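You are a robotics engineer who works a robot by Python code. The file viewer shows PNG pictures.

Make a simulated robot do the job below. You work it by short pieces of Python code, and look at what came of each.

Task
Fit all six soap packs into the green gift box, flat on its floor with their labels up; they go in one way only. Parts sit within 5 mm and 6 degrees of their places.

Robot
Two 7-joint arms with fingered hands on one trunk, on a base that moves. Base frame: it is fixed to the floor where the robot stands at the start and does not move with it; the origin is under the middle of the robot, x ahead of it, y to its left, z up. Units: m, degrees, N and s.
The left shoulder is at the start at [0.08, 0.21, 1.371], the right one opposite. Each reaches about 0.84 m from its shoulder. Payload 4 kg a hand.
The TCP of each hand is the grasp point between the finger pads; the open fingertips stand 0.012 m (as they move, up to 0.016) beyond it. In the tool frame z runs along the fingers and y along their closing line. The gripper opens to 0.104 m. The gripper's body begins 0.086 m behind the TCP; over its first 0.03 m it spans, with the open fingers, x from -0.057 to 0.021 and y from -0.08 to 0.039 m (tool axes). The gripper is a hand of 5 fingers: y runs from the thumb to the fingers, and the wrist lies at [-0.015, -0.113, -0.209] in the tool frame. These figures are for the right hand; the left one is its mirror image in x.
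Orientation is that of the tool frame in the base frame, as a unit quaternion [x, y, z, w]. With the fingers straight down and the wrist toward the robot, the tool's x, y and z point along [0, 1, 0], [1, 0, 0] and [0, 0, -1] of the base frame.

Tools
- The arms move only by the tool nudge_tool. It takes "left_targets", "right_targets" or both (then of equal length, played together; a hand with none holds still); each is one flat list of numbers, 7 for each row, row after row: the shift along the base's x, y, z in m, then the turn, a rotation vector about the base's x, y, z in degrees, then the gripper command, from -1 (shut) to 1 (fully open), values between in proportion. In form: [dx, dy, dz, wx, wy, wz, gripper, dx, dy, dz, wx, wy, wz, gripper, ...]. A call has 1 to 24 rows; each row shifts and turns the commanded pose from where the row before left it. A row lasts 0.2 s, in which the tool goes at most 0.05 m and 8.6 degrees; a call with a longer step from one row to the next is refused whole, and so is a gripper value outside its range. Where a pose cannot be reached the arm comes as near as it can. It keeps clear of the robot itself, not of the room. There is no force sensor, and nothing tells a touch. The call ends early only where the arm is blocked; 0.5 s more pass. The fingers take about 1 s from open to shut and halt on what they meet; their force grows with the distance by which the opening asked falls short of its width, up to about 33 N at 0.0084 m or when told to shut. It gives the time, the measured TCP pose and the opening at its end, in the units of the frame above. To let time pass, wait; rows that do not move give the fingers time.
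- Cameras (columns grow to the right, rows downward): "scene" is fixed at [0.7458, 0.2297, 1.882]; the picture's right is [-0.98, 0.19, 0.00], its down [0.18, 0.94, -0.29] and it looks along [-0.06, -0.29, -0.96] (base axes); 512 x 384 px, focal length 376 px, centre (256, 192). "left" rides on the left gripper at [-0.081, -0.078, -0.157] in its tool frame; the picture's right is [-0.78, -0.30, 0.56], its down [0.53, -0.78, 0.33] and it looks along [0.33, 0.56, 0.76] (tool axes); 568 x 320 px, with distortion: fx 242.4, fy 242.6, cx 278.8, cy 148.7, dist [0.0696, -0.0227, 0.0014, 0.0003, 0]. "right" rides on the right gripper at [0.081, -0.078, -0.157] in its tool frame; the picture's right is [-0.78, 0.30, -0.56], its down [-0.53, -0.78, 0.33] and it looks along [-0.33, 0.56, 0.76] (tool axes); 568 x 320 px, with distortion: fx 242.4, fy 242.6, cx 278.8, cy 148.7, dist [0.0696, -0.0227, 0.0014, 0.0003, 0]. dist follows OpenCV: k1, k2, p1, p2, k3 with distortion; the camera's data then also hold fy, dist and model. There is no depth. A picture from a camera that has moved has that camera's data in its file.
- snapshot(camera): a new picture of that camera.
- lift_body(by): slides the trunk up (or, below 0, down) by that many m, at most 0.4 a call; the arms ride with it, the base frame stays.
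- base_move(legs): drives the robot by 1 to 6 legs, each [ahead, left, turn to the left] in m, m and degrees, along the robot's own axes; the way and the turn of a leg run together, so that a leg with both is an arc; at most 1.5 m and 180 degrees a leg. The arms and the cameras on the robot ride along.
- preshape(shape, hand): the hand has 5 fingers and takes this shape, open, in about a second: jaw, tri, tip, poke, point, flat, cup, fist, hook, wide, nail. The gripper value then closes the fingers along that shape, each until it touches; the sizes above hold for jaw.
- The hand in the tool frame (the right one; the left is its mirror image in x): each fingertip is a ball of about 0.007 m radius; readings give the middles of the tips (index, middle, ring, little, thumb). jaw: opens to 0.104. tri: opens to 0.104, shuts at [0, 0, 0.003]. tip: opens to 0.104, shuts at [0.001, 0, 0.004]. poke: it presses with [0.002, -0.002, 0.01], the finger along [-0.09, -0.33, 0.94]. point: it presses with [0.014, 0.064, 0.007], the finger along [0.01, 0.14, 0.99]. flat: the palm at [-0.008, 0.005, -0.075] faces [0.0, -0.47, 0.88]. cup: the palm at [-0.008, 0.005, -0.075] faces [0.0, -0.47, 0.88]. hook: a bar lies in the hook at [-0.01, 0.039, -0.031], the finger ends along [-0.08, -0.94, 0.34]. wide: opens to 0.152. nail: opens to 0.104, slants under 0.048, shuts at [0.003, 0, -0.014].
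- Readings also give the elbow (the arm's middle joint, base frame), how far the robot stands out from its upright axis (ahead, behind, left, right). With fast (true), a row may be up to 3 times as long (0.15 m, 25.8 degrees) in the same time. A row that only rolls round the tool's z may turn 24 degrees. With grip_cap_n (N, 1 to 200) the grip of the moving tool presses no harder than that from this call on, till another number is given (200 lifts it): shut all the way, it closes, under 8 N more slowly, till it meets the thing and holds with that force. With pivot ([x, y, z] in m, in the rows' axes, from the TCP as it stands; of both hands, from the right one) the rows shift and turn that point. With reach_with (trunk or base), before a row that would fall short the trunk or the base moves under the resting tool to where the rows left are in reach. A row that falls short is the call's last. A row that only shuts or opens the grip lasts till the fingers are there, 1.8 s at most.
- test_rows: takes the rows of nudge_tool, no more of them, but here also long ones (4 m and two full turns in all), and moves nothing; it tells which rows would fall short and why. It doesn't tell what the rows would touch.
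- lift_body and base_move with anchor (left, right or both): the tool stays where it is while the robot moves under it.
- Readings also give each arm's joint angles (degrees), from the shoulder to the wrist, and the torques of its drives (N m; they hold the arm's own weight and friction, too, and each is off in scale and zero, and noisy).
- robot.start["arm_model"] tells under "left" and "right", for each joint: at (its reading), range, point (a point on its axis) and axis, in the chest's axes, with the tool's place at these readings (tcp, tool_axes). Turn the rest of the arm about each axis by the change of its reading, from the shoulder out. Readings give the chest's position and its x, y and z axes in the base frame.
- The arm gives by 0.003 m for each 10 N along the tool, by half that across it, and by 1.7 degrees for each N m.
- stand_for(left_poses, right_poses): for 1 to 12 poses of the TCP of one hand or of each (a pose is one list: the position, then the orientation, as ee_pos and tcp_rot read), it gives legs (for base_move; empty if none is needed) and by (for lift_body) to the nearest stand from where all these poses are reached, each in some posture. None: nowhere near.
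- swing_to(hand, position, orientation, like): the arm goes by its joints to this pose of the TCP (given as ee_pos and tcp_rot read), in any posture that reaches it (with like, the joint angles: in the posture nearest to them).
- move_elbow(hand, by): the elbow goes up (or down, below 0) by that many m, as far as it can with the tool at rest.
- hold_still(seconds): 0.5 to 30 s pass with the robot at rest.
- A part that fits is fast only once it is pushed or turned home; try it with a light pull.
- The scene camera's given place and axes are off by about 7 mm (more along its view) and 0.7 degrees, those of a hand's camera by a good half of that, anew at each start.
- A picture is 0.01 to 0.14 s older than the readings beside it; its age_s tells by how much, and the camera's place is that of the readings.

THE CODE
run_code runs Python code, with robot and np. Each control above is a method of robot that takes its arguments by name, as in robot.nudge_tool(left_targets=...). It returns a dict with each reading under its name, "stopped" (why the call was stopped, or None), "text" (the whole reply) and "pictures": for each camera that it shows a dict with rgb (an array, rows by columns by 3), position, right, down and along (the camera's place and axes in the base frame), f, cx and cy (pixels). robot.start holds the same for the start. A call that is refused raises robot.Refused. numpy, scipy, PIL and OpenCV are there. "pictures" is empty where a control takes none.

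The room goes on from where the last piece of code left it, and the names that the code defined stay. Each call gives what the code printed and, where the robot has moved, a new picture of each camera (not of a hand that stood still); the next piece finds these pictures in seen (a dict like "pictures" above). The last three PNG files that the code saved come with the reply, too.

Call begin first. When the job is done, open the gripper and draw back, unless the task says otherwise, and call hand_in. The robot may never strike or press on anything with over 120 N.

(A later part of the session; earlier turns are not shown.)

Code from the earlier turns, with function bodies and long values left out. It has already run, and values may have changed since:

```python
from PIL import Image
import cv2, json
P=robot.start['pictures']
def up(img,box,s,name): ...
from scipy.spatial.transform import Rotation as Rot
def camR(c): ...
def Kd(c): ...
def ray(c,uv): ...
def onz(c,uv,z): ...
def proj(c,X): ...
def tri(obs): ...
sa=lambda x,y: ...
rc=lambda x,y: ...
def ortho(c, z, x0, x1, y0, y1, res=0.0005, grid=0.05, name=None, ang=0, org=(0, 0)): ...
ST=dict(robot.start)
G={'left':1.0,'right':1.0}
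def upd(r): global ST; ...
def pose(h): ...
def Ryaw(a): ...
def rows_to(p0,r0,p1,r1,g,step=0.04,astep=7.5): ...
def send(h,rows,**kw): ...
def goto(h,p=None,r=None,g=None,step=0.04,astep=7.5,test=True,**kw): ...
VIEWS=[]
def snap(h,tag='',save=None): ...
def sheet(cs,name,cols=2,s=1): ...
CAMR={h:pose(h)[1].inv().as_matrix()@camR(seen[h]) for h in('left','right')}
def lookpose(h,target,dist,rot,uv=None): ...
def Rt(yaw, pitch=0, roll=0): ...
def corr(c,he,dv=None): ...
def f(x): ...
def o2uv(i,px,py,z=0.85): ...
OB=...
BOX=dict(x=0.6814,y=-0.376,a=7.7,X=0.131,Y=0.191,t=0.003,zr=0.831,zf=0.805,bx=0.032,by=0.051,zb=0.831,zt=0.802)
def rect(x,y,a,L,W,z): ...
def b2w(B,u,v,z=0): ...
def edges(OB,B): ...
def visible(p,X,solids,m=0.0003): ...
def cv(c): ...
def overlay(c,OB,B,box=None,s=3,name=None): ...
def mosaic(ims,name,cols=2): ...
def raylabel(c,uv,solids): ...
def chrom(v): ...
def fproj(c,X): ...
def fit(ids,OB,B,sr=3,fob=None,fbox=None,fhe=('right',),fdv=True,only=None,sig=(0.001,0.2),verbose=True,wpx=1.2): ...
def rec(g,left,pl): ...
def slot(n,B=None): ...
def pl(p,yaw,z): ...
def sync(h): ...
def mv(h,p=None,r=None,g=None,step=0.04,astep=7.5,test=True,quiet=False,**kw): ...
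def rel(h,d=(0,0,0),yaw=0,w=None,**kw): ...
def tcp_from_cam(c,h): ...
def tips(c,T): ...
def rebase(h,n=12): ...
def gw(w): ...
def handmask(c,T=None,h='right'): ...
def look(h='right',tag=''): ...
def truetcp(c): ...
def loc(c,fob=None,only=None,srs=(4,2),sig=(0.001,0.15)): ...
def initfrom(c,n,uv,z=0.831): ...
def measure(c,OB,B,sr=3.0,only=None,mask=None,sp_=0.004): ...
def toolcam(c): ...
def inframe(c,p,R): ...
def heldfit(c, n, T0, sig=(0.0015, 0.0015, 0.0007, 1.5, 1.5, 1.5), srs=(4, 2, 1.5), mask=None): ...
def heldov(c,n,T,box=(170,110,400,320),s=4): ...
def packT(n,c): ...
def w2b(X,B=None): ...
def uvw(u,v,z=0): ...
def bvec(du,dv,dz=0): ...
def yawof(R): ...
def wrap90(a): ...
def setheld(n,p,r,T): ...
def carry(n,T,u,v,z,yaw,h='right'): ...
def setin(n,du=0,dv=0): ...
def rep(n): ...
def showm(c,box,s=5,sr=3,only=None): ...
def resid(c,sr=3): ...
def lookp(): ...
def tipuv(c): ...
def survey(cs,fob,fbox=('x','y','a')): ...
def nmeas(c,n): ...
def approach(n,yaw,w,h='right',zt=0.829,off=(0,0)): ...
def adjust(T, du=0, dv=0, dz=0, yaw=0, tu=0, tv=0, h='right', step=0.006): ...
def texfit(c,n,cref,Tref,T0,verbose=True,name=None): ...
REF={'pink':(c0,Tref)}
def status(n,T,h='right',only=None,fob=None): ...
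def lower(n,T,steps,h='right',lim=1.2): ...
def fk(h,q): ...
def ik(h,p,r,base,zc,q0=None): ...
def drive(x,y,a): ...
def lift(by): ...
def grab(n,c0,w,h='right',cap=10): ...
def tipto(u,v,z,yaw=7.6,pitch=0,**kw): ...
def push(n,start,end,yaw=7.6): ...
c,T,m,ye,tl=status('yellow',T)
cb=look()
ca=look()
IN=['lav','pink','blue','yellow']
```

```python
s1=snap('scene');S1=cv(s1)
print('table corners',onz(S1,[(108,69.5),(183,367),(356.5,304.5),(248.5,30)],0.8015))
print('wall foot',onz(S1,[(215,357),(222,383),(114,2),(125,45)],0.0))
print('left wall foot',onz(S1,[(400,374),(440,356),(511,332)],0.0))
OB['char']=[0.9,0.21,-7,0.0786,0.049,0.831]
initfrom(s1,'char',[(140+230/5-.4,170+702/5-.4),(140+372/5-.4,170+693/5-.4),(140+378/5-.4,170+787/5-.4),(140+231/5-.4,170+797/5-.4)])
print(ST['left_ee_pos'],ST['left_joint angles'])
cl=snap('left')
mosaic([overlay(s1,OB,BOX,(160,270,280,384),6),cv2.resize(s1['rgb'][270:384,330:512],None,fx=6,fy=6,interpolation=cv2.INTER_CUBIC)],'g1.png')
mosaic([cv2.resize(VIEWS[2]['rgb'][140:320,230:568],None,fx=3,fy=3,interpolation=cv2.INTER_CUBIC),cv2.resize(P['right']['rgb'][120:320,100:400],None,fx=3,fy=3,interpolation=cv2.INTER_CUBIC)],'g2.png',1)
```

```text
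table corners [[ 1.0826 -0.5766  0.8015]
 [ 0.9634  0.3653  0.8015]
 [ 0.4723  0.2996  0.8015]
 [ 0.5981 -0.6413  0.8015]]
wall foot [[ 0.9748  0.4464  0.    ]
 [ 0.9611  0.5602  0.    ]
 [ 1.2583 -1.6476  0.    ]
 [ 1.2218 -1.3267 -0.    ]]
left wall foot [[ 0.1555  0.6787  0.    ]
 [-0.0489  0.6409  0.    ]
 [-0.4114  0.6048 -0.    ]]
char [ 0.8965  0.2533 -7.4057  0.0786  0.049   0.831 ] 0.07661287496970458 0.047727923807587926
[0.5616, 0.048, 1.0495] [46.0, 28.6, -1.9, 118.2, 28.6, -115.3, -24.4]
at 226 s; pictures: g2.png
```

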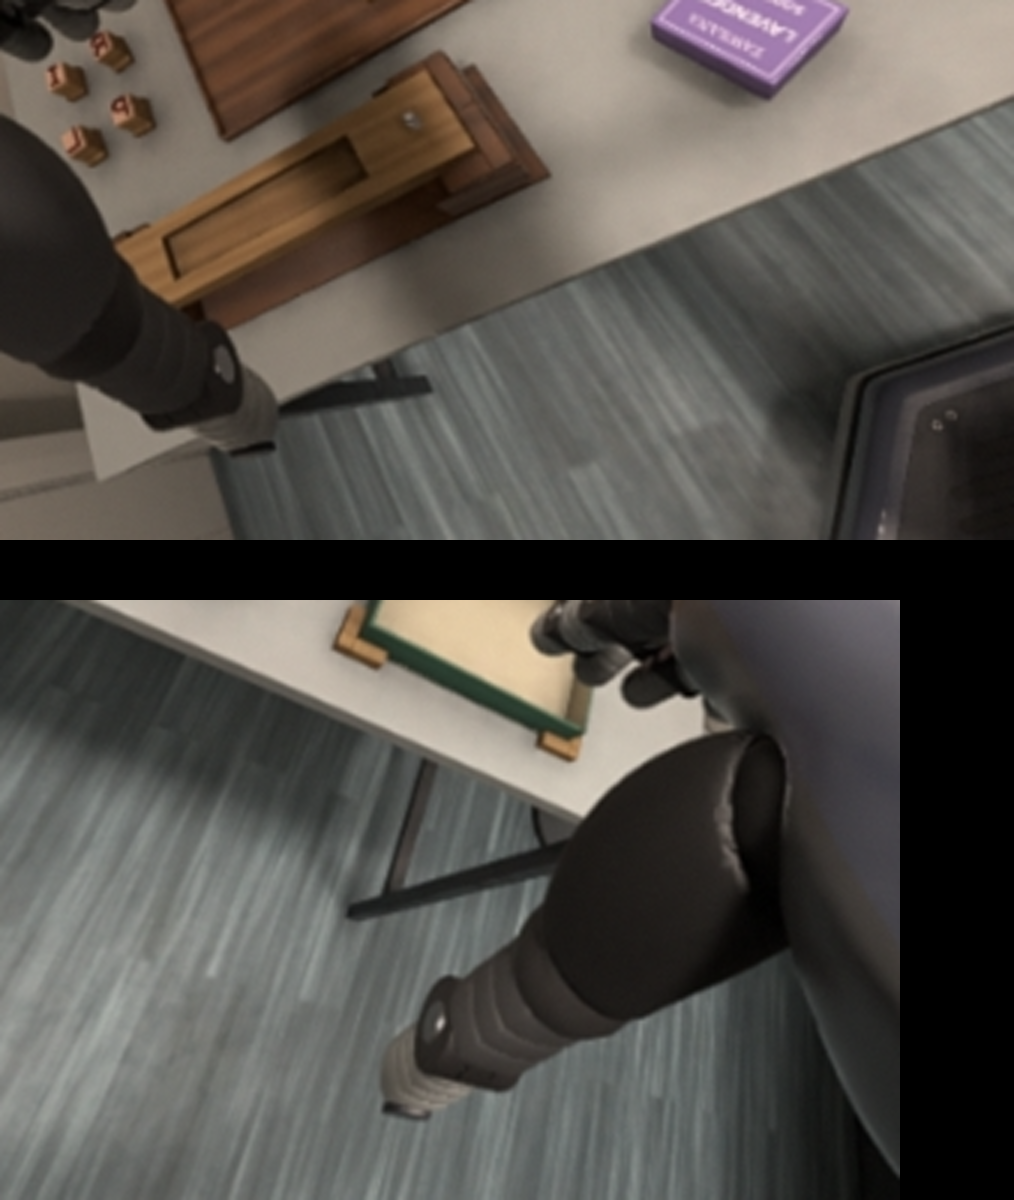

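```python
mv('right',[0.74,-0.62,1.03],Ryaw(15))
upd(robot.preshape(shape='tri',hand='left'));G['left']=1
sync('left')
CAMR['left']=Rot.from_matrix(np.diag([-1,1,1])@CAMR['right']@np.diag([-1,1,1])).as_matrix();print(CAMR['left'])
cs=[]
for p,y,pi in(([0.70,-0.24,1.0],0,0),([0.76,-0.27,0.96],-25,5),([0.70,-0.30,0.95],10,10),([0.79,-0.31,0.96],-50,0)):
    try:
        mv('left',p,Rt(y,pi),g=gw(0.09));cs.append(look('left'))
    except RuntimeError as e: print(e)
mosaic([overlay(c,OB,BOX,(230,0,568,320),2) for c in cs],'g1.png',2)
```

```text
right [ 0.7425 -0.6163  1.032 ] err [ 2.5  3.7  2.   0.1 -0.1 -0.2] w 0.0678 tq [-0.39, 5.94, -1.47, 2.95, 0.26, 0.78, -0.04]
[[-0.7758  0.5352  0.3341]
 [-0.2962 -0.7765  0.5561]
 [ 0.5571  0.3325  0.761 ]]
left [ 0.6996 -0.2404  1.0008] err [-0.4 -0.4  0.8  0.  -0.2  0. ] w 0.0895 tq [-0.69, 8.02, 0.05, 4.23, -0.11, 0.48, 0.03]
left [ 0.7617 -0.2697  0.9609] err [ 1.7  0.3  0.9  0.1 -0.1 -0.1] w 0.0895 tq [-0.5, 9.82, 0.68, 5.24, 0.0, 0.58, 0.14]
left [ 0.701  -0.3014  0.9507] err [ 1.  -1.4  0.7 -0.   0.   0.2] w 0.0895 tq [-0.86, 9.07, 0.22, 4.57, -0.29, 0.2, 0.04]
left [ 0.7932 -0.3112  0.9613] err [ 3.2 -1.2  1.3  0.   0.3  0.1] w 0.0895 tq [-0.53, 11.41, 0.91, 5.48, 0.34, 0.47, 0.12]
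at 236 s; pictures: scene, right, left, g1.png
```

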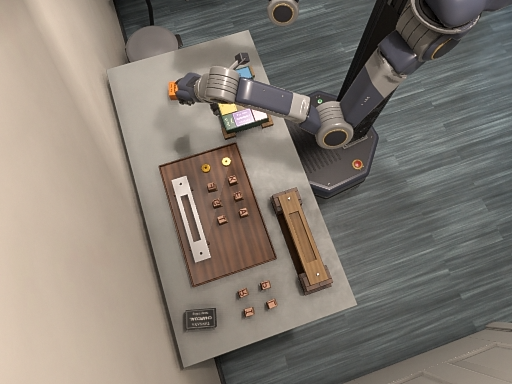

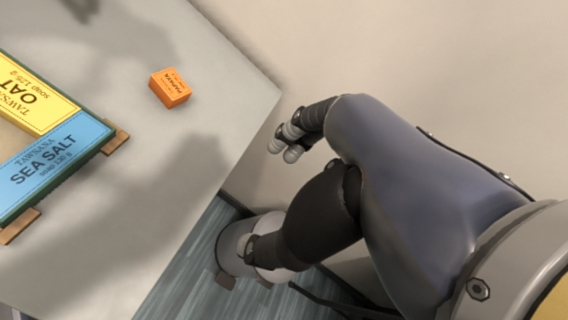

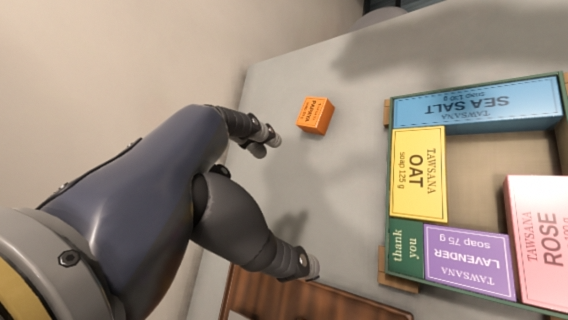

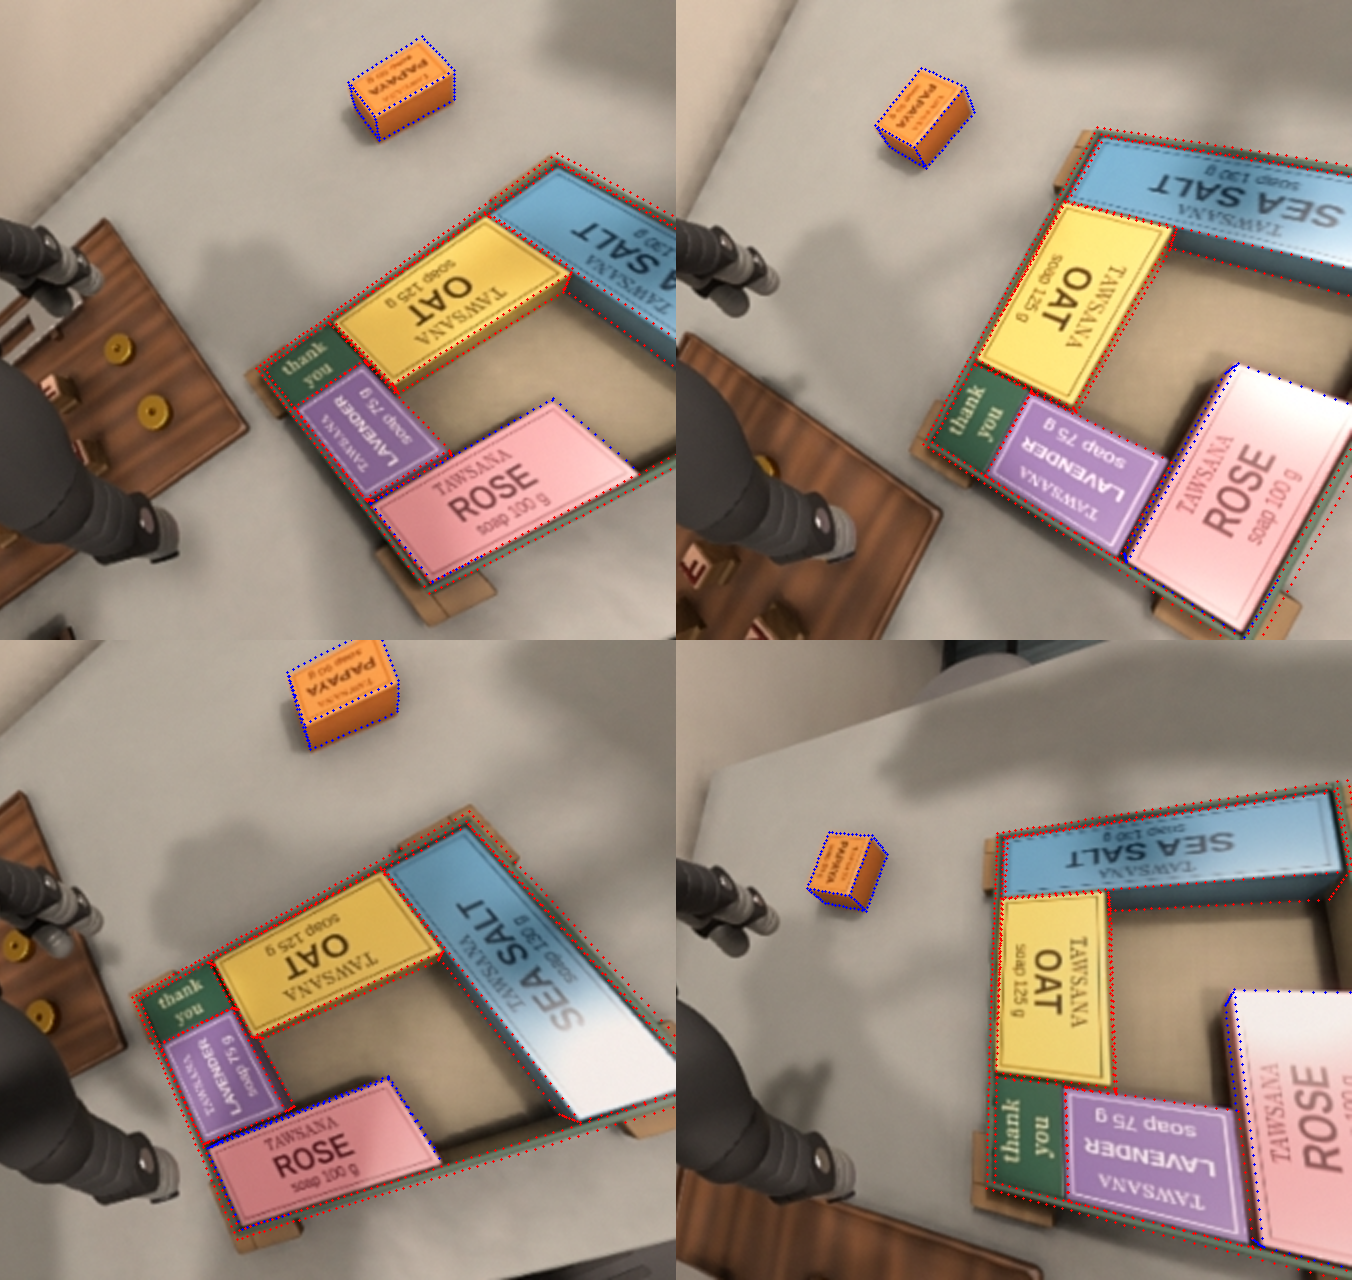

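```python
for sr in(4,3,2): fit([c['id'] for c in cs],OB,BOX,sr,fob={},fbox=[],fhe=('left',),sig=(0.001,0.1),verbose=sr==2)
mv('left',[0.70,-0.12,1.04],Ryaw(5))
drive(0.265,-0.05,7.5)
print(ST['left_elbow'],ST['stands out'])
mv('left',[0.87,0.28,0.95],Ryaw(-7))
ca=look('left')
overlay(ca,OB,BOX,(230,60,500,300),4,'g1.png');print(ST['left_elbow'])
```

```text
{119: (336, 0.2), 120: (328, 0.2), 121: (307, 0.2), 122: (317, 0.22)}
left [-0.597   0.898  -1.0236] [ 0.2145  0.1157 -0.0471] [0.7 0.7 0.6 1.4 1.8 1.3]
left [ 0.6995 -0.1186  1.0381] err [-0.5  1.4 -1.9 -0.1  0.1  0.4] w 0.0895 tq [-1.33, 9.26, -0.48, 3.66, -0.09, 0.46, 0.08]
[0.2814, -0.044, 7.9] [0.7336, 0.2118, 1.0399] [0.7151, -0.2883, 1.0314]
[0.4485, 0.2477, 1.001] [0.559, 0.27, 0.318, 0.364]
left [0.8708 0.2794 0.9499] err [ 0.8 -0.6 -0.1  0.   0.2  0.2] w 0.0896 tq [-0.75, 12.58, 0.16, 6.03, 0.11, 0.62, 0.1]
[0.4926, 0.2664, 1.0317]
at 244 s; pictures: scene, right, left, g1.png
```

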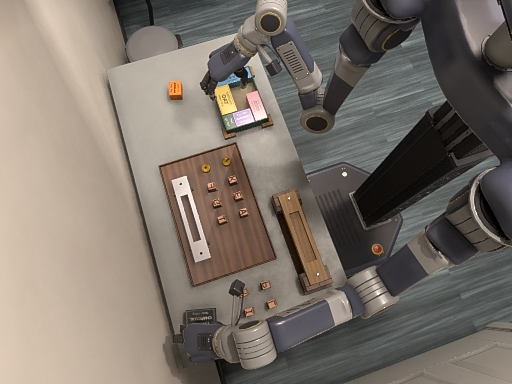

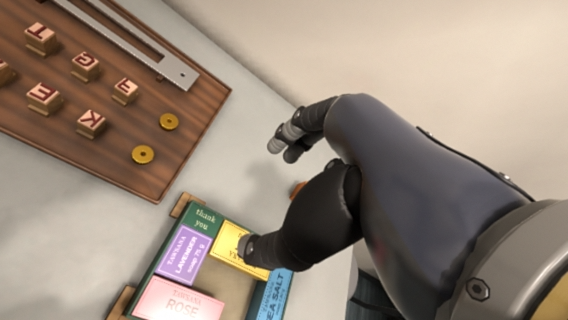

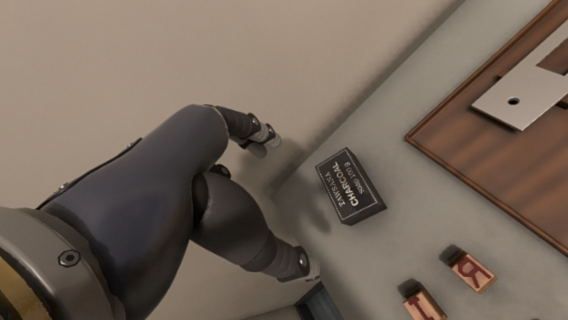

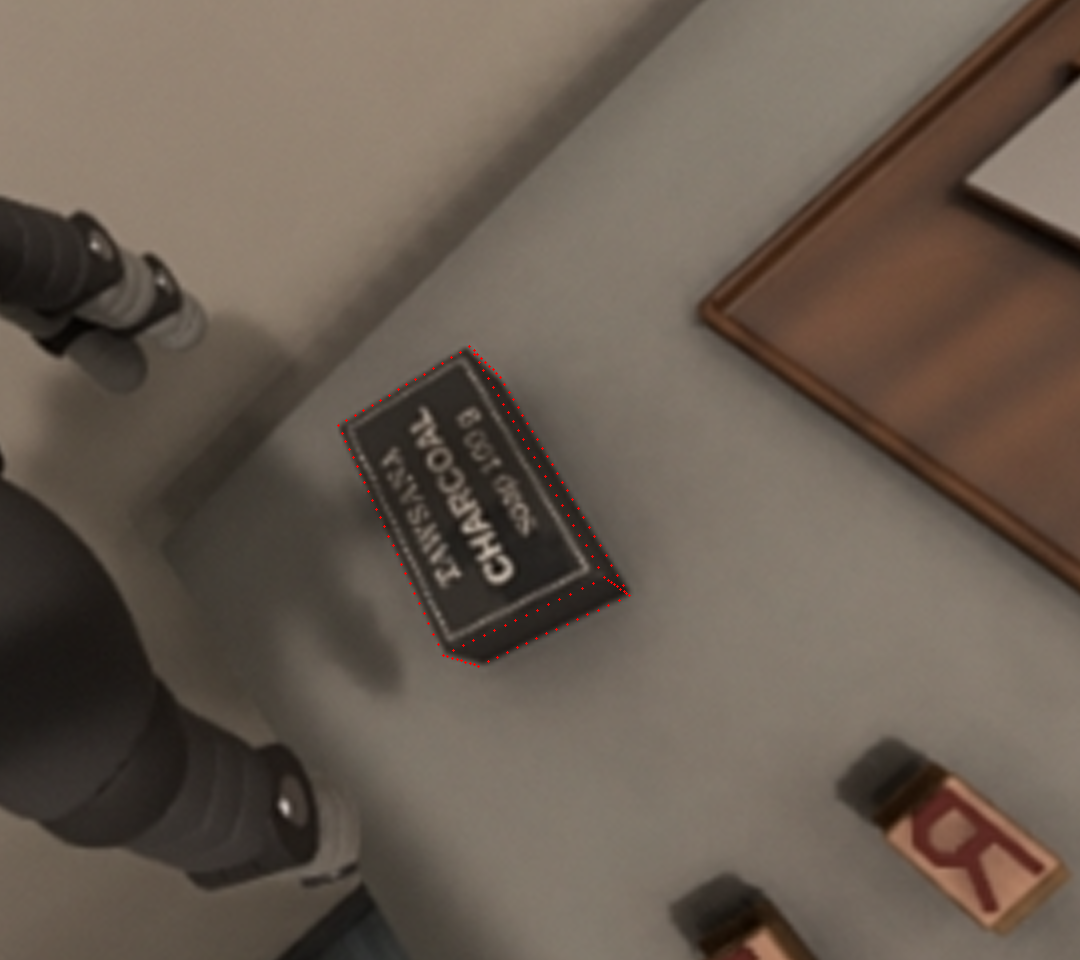

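```python
loc(ca,fob={'char':[0,1,2,3,4]})
OB['char'][3:5]=[0.0787,0.049]
c0,ok=approach('char',-7,0.096,h='left',zt=0.821);print(ok,ST['left_joint angles'],ST['left_elbow'])
overlay(c0,OB,BOX,(180,80,430,320),4,'g1.png');
```

```text
{123: (69, 0.06)}
char [ 0.8967  0.2532 -6.5333  0.079   0.049   0.831 ] [1.2 1.1 0.4 0.5 0.4]
dv [-0.   -0.   -0.03  0.   -0.   -0.  ] true-cmd [ 1.24 -0.37  0.07 -0.15  0.2   0.24]
left [0.898  0.2508 0.8982] err [ 1.3 -2.4 -1.8 -0.1  0.2 -0.3] w 0.0965 tq [-0.88, 12.98, 0.37, 6.38, 0.09, 0.64, 0.1]
left [0.8981 0.253  0.8569] err [ 1.4 -0.2 -1.1  0.   0.2 -0.3] w 0.0965 tq [-0.81, 12.54, 0.29, 6.54, 0.15, 0.44, 0.1]
{124: (51, 0.14)}
char [ 0.8967  0.2537 -6.5035  0.0787  0.049   0.831 ] [1.  1.  0.4]
dv [-0.    0.    0.29  0.   -0.01  0.  ] true-cmd [ 1.18 -1.54 -0.08 -0.12  0.07 -0.26]
edge points 52
left [0.8952 0.2552 0.8205] err [-0.3 -0.  -0.6 -0.2  0.2 -0.1] w 0.0965 tq [-0.78, 12.59, -0.11, 6.63, 0.13, 0.46, 0.1]
{125: (31, 0.13)}
char [ 0.8958  0.2544 -6.4555  0.0787  0.049   0.831 ] [1.1 1.  0.5]
dv [-0.    0.    0.35  0.   -0.01  0.  ] true-cmd [-0.52 -0.02 -0.58 -0.19  0.18 -0.1 ]
edge points 31
pack in tool [ -0.7   0.9 -10.5] 0.11717891992515206
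True [14.7, 37.3, -18.7, 52.5, 22.1, -52.6, -18.1] [0.4883, 0.2459, 1.0212]
at 247 s; pictures: scene, left, g1.png
```

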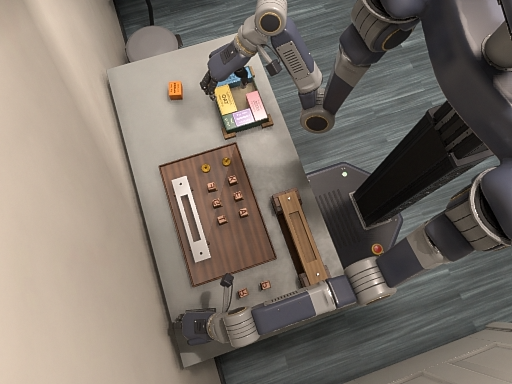

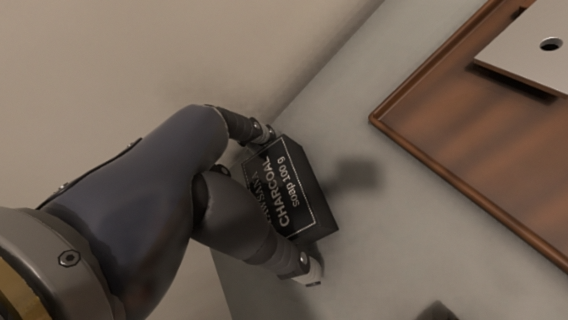

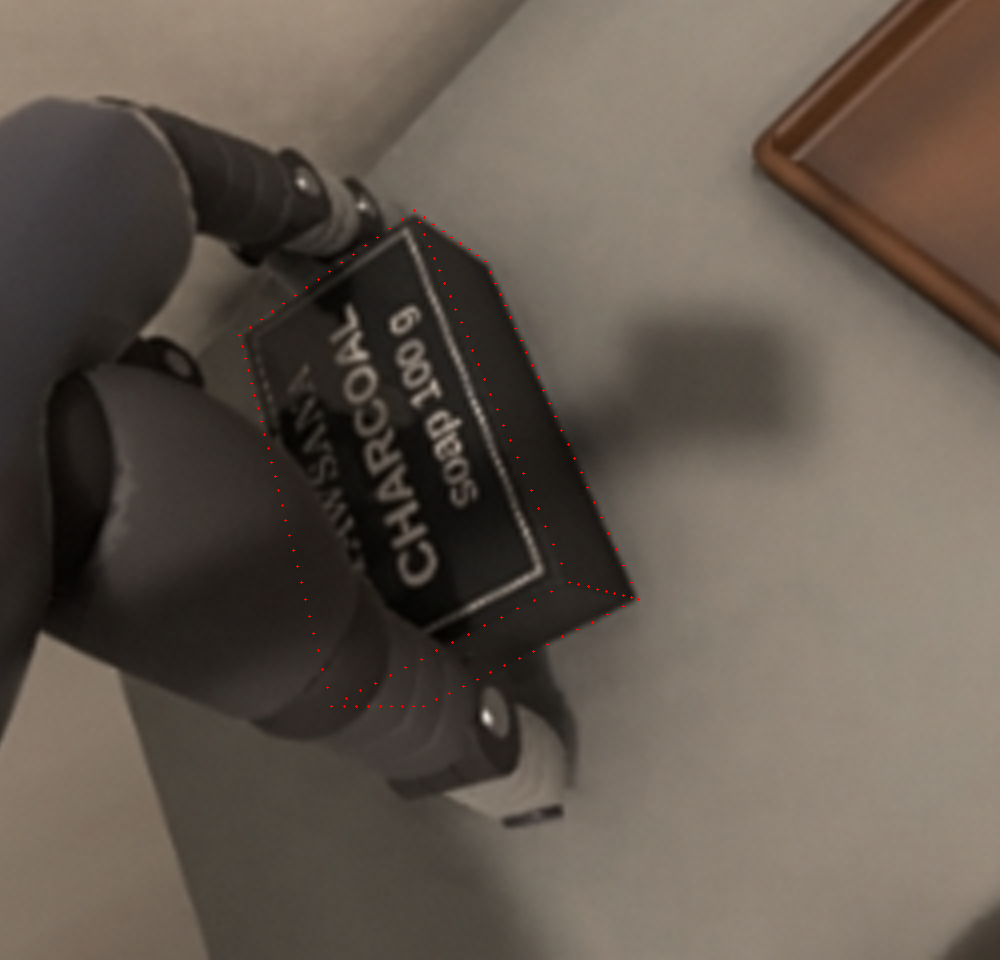

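```python
c2,T=grab('char',c0,0.0787,h='left',cap=12)
rel('left',[0,0,0.02],step=0.01);upd(robot.hold_still(seconds=1))
c3=look('left');T=texfit(c3,'char',*REF['char'],T)
Image.fromarray(heldov(c3,'char',T,(180,80,430,320))).save('g1.png')
```

```text
left [0.8954 0.2552 0.8205] err [-0.1 -0.  -0.6 -0.2  0.2 -0.1] w 0.0807 tq [-0.93, 12.86, -0.01, 6.64, 0.21, 0.57, 0.08]
left [0.8955 0.2553 0.8207] err [ 0.   0.1 -0.4 -0.2  0.2 -0.1] w 0.0789 tq [-0.98, 12.36, 0.08, 6.61, 0.17, 0.49, 0.08]
held char 40 0.11 p mm [ -0.5   0.4 -10.2] change [ 0.19 -0.46  0.28  0.98 -0.44 -0.57] sd [0.5 0.4 0.7 1.1 1.2 0.4] up in tool [0.36 0.88]
tex char corr 0.976 p [ -0.73   0.1  -10.49] vs ref [-0.03 -0.76  0.01  0.18 -0.13 -0.41] sd [0.03 0.03 0.05 0.05 0.05 0.02]
left [0.8954 0.255  0.8358] err [-0.1 -0.2 -1.3 -0.2  0.2 -0.1] w 0.0777 tq [-0.68, 13.32, 0.2, 6.76, 0.32, 0.58, 0.05]
tex char corr 0.982 p [ -0.38   0.09 -10.29] vs ref [ 0.32 -0.77  0.21 -0.02 -0.99 -0.48] sd [0.03 0.03 0.05 0.05 0.05 0.02]
[[-0.0085, 0.0452, 0.004], [0.0089, 0.0452, 0.0038], [0.0238, -0.0054, -0.065], [0.038, -0.0054, -0.0702], [0.0007, -0.0447, 0.0044]]
left [0.8966 0.2536 0.8549] err [ 1.1 -1.6 -2.2 -0.2  0.2 -0.1] w 0.0777 tq [-1.23, 13.57, 0.04, 6.91, 0.19, 0.58, 0.11]
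tex char corr 0.982 p [ -0.37   0.1  -10.26] vs ref [ 0.33 -0.76  0.24 -0.04 -1.01 -0.48] sd [0.03 0.03 0.05 0.05 0.05 0.02]
at 253 s; pictures: scene, left, g1.png
```

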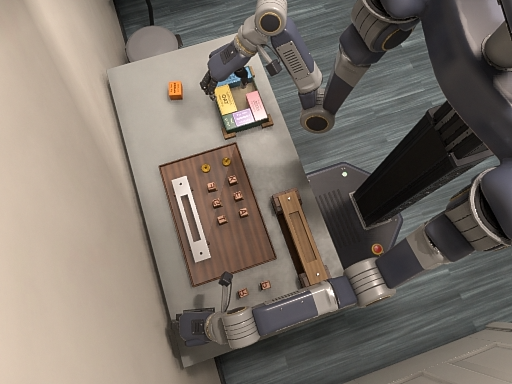

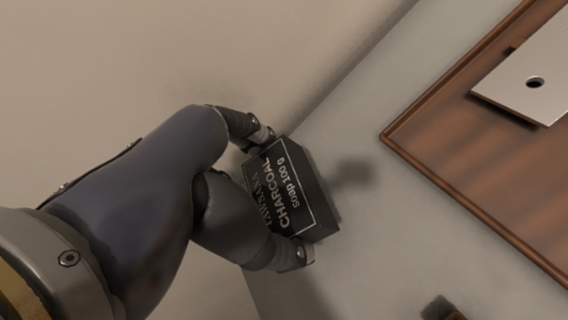

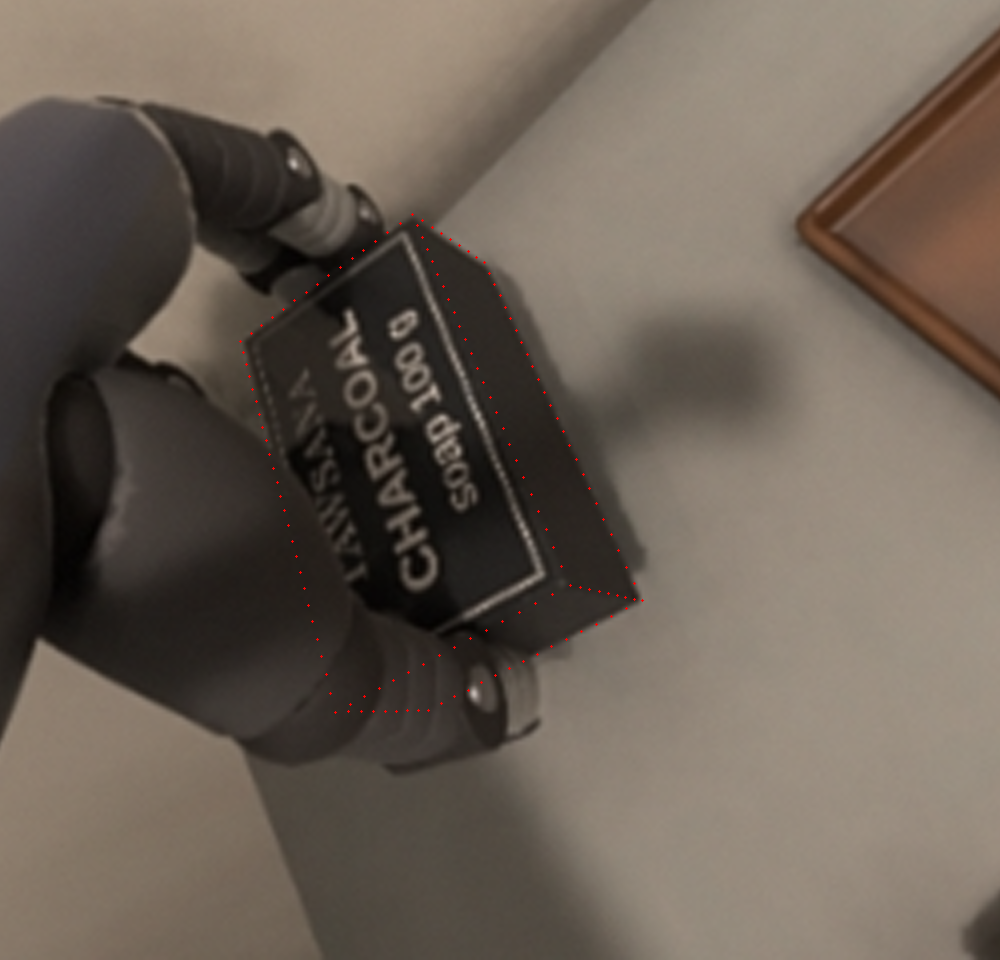

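```python
mv('left',[0.88,0.25,0.93],step=0.02)
mv('left',[0.80,0.22,0.98],step=0.025)
print(ST['left_elbow'])
drive(0.275,-0.43,15)
c3=look('left');T=texfit(c3,'char',*REF['char'],T)
print(ST['right_ee_pos'])
mv('left',[0.835,-0.315,0.93],Ryaw(-8),step=0.025)
mv('left',[0.835,-0.315,0.84],step=0.02)
c3=look('left');T=texfit(c3,'char',*REF['char'],T);setheld('char',*truetcp(c3),T)
loc(c3,only=IN+['box','blk','orange']);setheld('char',*truetcp(c3),T);print(np.array(OB['char']))
overlay(c3,OB,BOX,(200,0,568,320),3,'g1.png');
```

```text
left [0.8798 0.2484 0.9293] err [-0.2 -1.6 -0.7 -0.2  0.2 -0.1] w 0.0777 tq [-1.3, 13.86, 0.64, 5.95, 0.26, 0.67, 0.06]
left [0.7986 0.2193 0.9797] err [-1.4 -0.7 -0.3 -0.1  0.1 -0.1] w 0.0777 tq [-1.4, 10.96, 0.27, 5.22, 0.2, 0.58, 0.04]
[0.4512, 0.2434, 1.0043]
[0.3013, -0.4262, 15.2] [0.7807, -0.0992, 0.9803] [0.7579, -0.6144, 1.0314]
tex char corr 0.975 p [ -0.97  -0.05 -10.29] vs ref [-0.27 -0.92  0.22  0.07 -0.04 -0.82] sd [0.03 0.03 0.05 0.05 0.05 0.02]
[0.7579, -0.6144, 1.0314]
left [ 0.8346 -0.3175  0.9295] err [-0.4 -2.5 -0.5  0.   0.2 -0. ] w 0.0747 tq [-0.51, 11.41, 0.85, 6.26, -0.16, 0.74, 0.04]
left [ 0.8339 -0.3168  0.8408] err [-1.1 -1.8  0.8 -0.1  0.2 -0. ] w 0.0745 tq [-0.62, 10.69, 0.32, 6.73, -0.27, 0.63, 0.1]
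tex char corr 0.979 p [ -0.45  -0.11 -10.69] vs ref [ 0.25 -0.97 -0.18  0.04 -0.05 -0.56] sd [0.03 0.03 0.05 0.05 0.05 0.02]
{130: (123, 0.27)}
dv [ 0.5  -1.15 -1.14  0.06  0.02 -0.09] true-cmd [-0.81 -1.99  2.32  0.04  0.16 -0.07]
[ 0.834  -0.3174 -7.6227  0.0787  0.049   0.853   0.8236]
at 263 s; pictures: scene, right, left, g1.png
```

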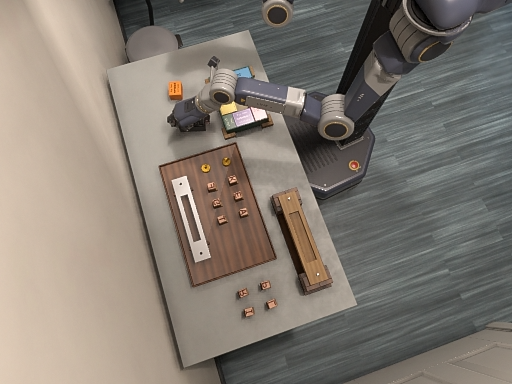

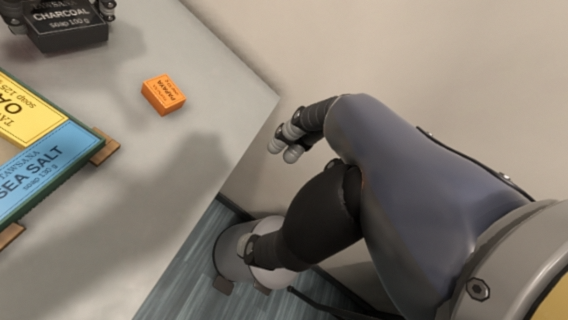

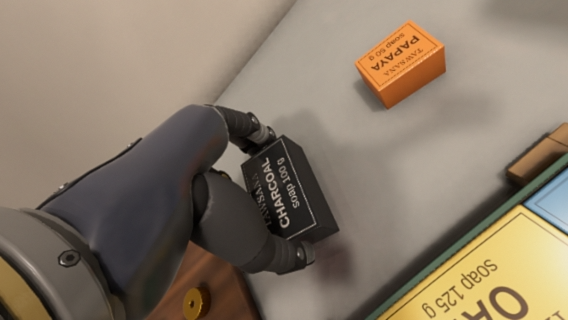

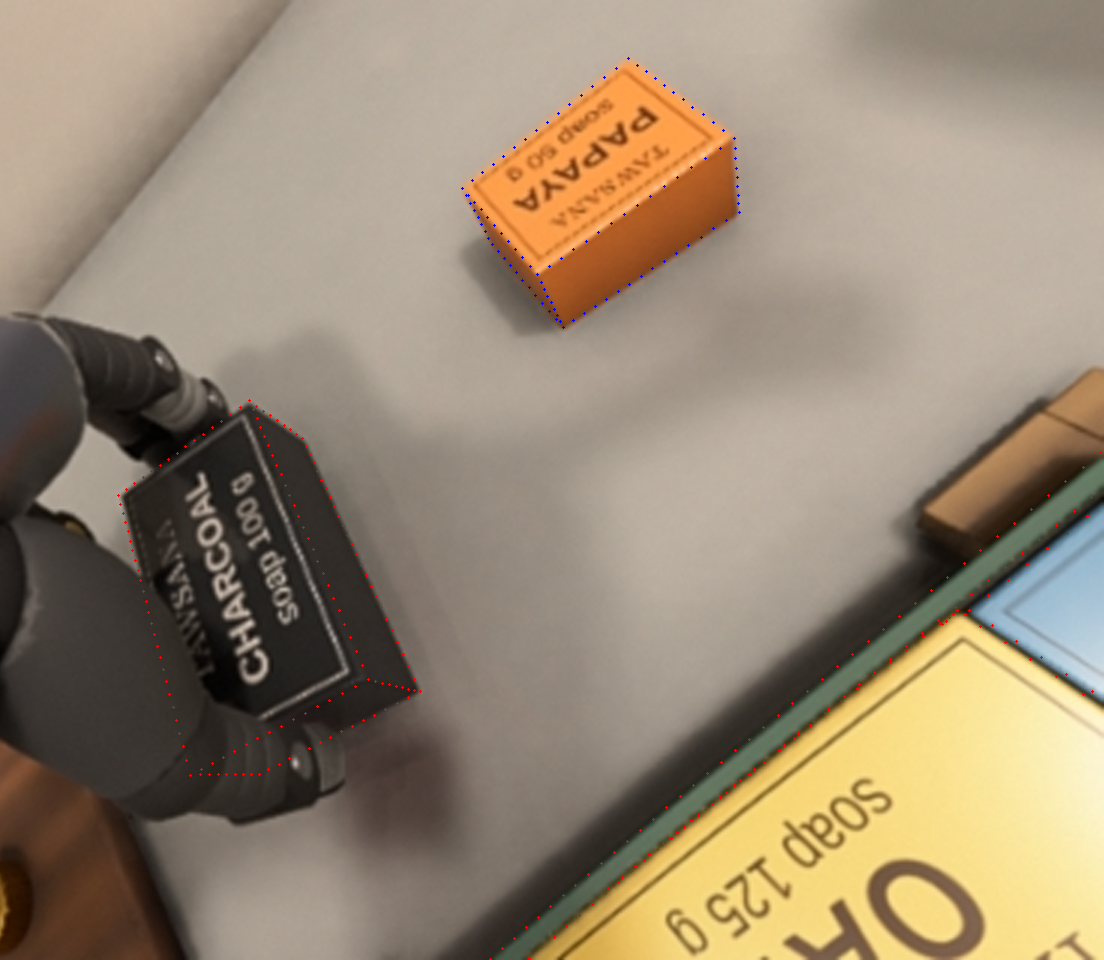

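```python
rel('left',[0.008,0,-0.015],step=0.008);rel('left',[0,0,-0.0062],step=0.003)
mv('left',g=gw(0.092));upd(robot.hold_still(seconds=0.5))
rel('left',[0,0,0.06],step=0.02)
OB['char']=[0.842,-0.3174,-7.6,0.0787,0.049,0.831]
c3=look('left');loc(c3,fob={'char':[0,1,2]})
mv('left',[0.78,-0.2,1.02],Ryaw(5));mv('left',[0.64,0.02,1.05],Ryaw(15))
mv('right',[0.80,-0.43,0.95],Ryaw(40),g=gw(0.066))
ca=look();loc(ca,fob={'char':[0,1,2]})
mv('right',[0.85,-0.38,0.92],Ryaw(75))
cb=look();loc(cb,fob={'char':[0,1,2]})
survey([ca,cb],{'char':range(6)})
mosaic([overlay(ca,OB,BOX,(0,0,300,320),3),overlay(cb,OB,BOX,(0,0,300,320),3)],'g1.png')
```

```text
left [ 0.842  -0.3176  0.8268] err [-1.  -2.6  1.8  0.   0.3 -0. ] w 0.0745 tq [-0.83, 11.68, 0.47, 6.89, -0.16, 0.76, 0.03]
left [ 0.8434 -0.3174  0.8204] err [ 0.4 -2.4  1.6 -0.1  0.1 -0. ] w 0.0745 tq [-0.97, 10.53, 0.29, 5.86, -0.25, 0.66, 0.09]
left [ 0.8423 -0.3157  0.8195] err [-0.7 -0.7  0.7 -0.1  0.2 -0. ] w 0.092 tq [-0.86, 11.22, 0.11, 6.22, -0.17, 0.55, 0.07]
left [ 0.8429 -0.3165  0.8786] err [-0.1 -1.5 -0.2 -0.1  0.2 -0. ] w 0.092 tq [-1.33, 11.67, 0.6, 5.75, -0.13, 0.48, 0.07]
{131: (157, 0.13)}
char [ 0.8423 -0.3178 -7.7693  0.0787  0.049   0.831 ] [0.3 0.3 0.4]
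dv [-0.85  0.46 -0.04  0.03 -0.02 -0.05] true-cmd [-0.5  -1.52  0.32 -0.04  0.15  0.05]
left [ 0.7804 -0.1992  1.0193] err [ 0.4  0.8 -0.7 -0.3  0.2 -0.2] w 0.0923 tq [-0.92, 10.25, 0.11, 4.32, -0.15, 0.42, 0.07]
left [0.6394 0.0183 1.0511] err [-0.6 -1.7  1.1 -0.1 -0.2 -0.2] w 0.0923 tq [-1.46, 9.05, -0.78, 3.84, 0.08, 0.47, 0.13]
right [ 0.7997 -0.4281  0.9515] err [-0.3  1.9  1.5 -0.1  0.   0.1] w 0.0678 tq [0.25, 7.91, -0.7, 5.01, 0.35, 0.67, -0.02]
{132: (268, 0.13)}
char [ 0.8426 -0.318  -7.9801  0.0787  0.049   0.831 ] [0.3 0.3 0.5]
dv [ 0.71 -1.39 -0.74 -0.05  0.01  0.07] true-cmd [-0.32  1.89  2.37 -0.08  0.06  0.05]
right [ 0.8513 -0.3804  0.921 ] err [ 1.3 -0.4  1.   0.   0.2  0.3] w 0.0678 tq [-0.19, 10.95, -0.98, 5.33, 0.79, 0.37, 0.05]
{133: (246, 0.22)}
char [ 0.8424 -0.3182 -7.7538  0.0787  0.049   0.831 ] [0.3 0.3 0.5]
dv [ 0.65 -0.34  0.01  0.03 -0.    0.01] true-cmd [ 0.91 -0.39  1.14  0.09  0.25  0.3 ]
{132: (257, 0.11), 133: (234, 0.13)}
char [ 0.8418 -0.3187 -7.8747  0.0777  0.0479  0.8334] [0.3 0.3 0.3 0.4 0.5 0.9]
{'x': 0.6817, 'y': -0.3765, 'a': 7.8511, 'X': 0.1302, 'Y': 0.19, 't': 0.0035, 'zr': 0.8366, 'zf': 0.8053, 'bx': 0.0298, 'by': 0.0495, 'zb': 0.835, 'zt': 0.8015} [0.2 0.2 0.1]
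at 275 s; pictures: scene, right, left, g1.png
```

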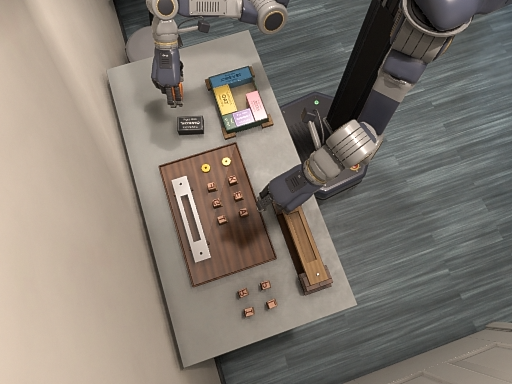

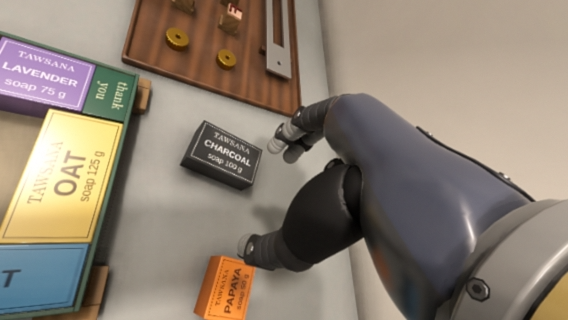

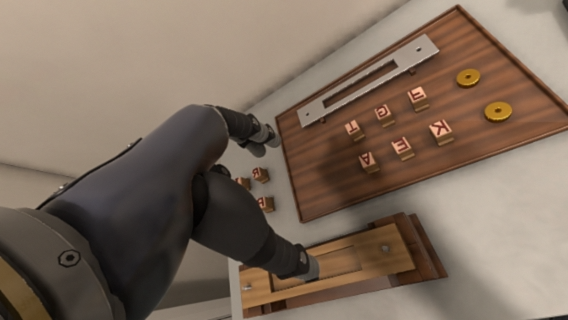

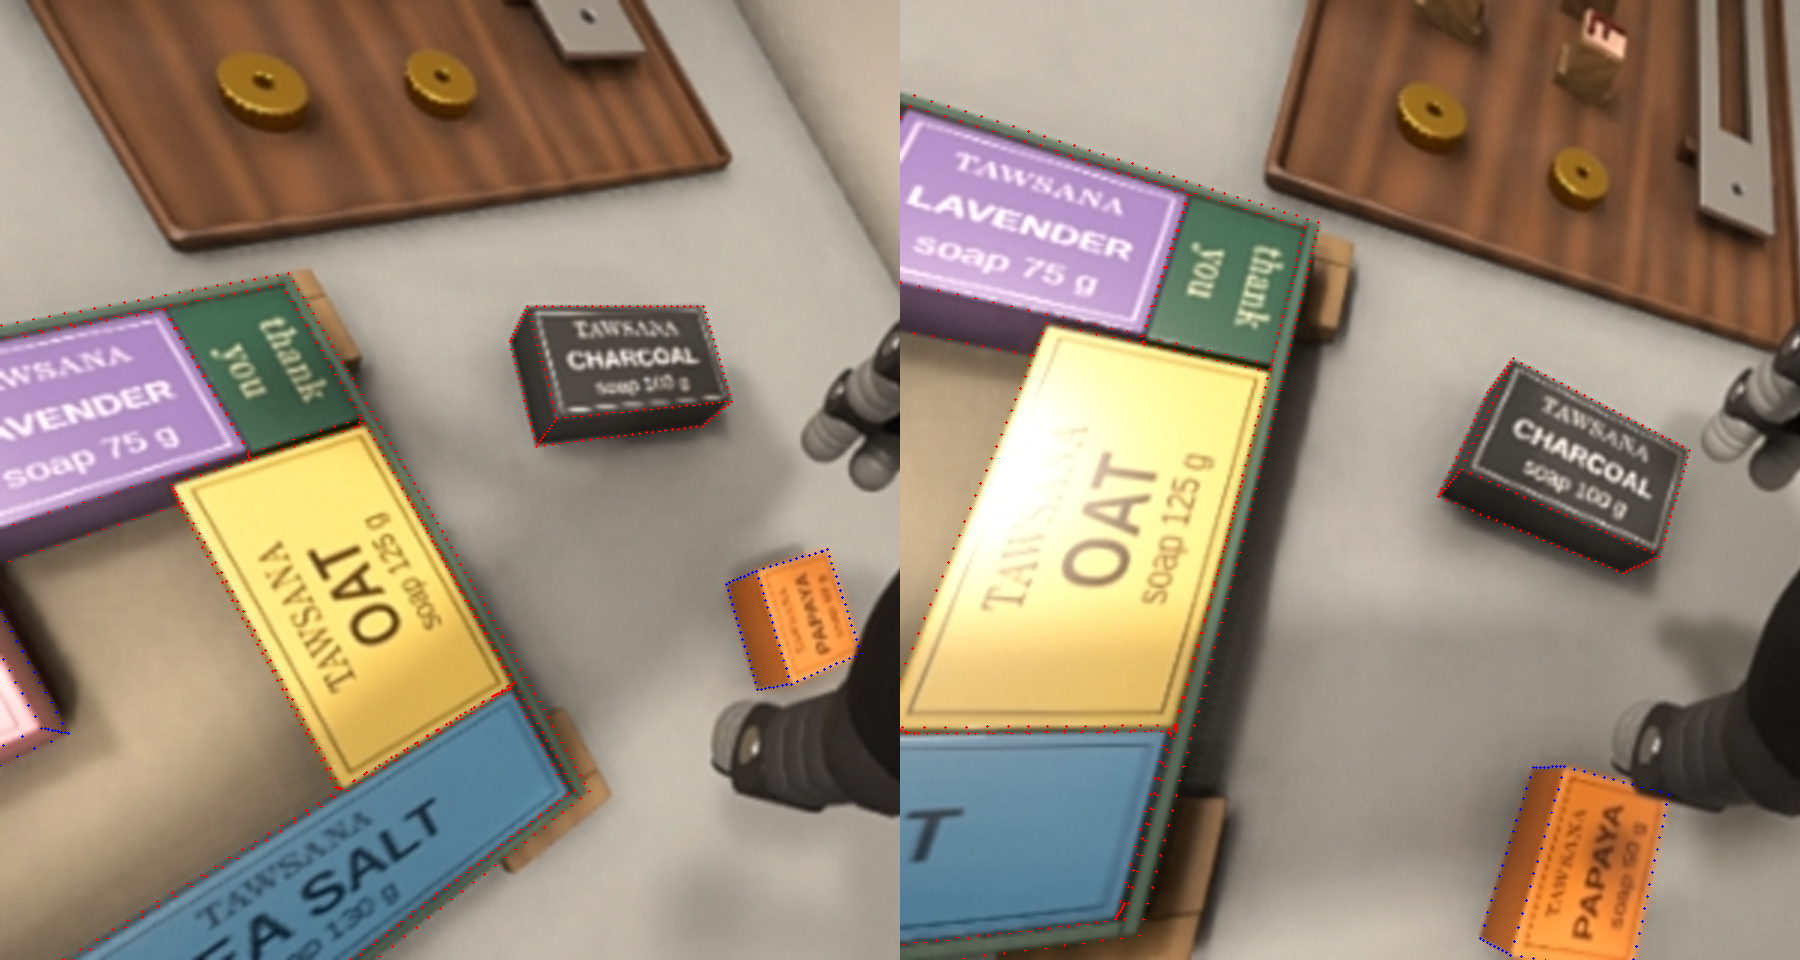

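```python
OB['char']=[0.8424,-0.3182,-7.8,0.0787,0.049,0.831];BOX['a']=7.77
c0,ok=approach('char',82,0.066);print(ok,ST['right_joint angles'])
overlay(c0,OB,BOX,(130,80,380,320),4,'g1.png');
```

```text
right [ 0.8417 -0.3155  0.8987] err [-0.7  2.7 -1.3 -0.2  0.  -0.2] w 0.0679 tq [0.26, 11.59, -0.49, 5.51, 0.74, 0.43, -0.04]
right [ 0.8425 -0.3166  0.8569] err [ 0.1  1.6 -1.1  0.   0.1 -0.2] w 0.0679 tq [-0.31, 11.45, -0.81, 5.65, 0.8, 0.39, -0.04]
{134: (117, 0.24)}
char [ 0.8422 -0.3185 -8.0494  0.0787  0.049   0.831 ] [0.3 0.3 0.4]
dv [ 0.5  -1.62  0.34  0.04  0.02  0.04] true-cmd [ 0.76  0.71 -0.84  0.04  0.14 -0.25]
edge points 45
right [ 0.8421 -0.3194  0.8277] err [ 0.6 -0.2 -2.1  0.   0.1 -0.2] w 0.0679 tq [-0.57, 11.44, -0.82, 5.76, 0.77, 0.24, 0.05]
{135: (108, 0.19)}
char [ 0.8423 -0.3184 -8.2346  0.0787  0.049   0.831 ] [0.3 0.4 0.6]
dv [ 0.32 -0.36 -0.29  0.01 -0.04 -0.01] true-cmd [-0.04 -0.41 -0.22  0.04  0.21 -0.25]
edge points 35
pack in tool [-0.7  1.3 -1.4] 0.1870968329652669
True [-18.6, 33.1, 18.8, 60.4, 23.9, -76.7, -68.3]
at 278 s; pictures: scene, right, g1.png
```

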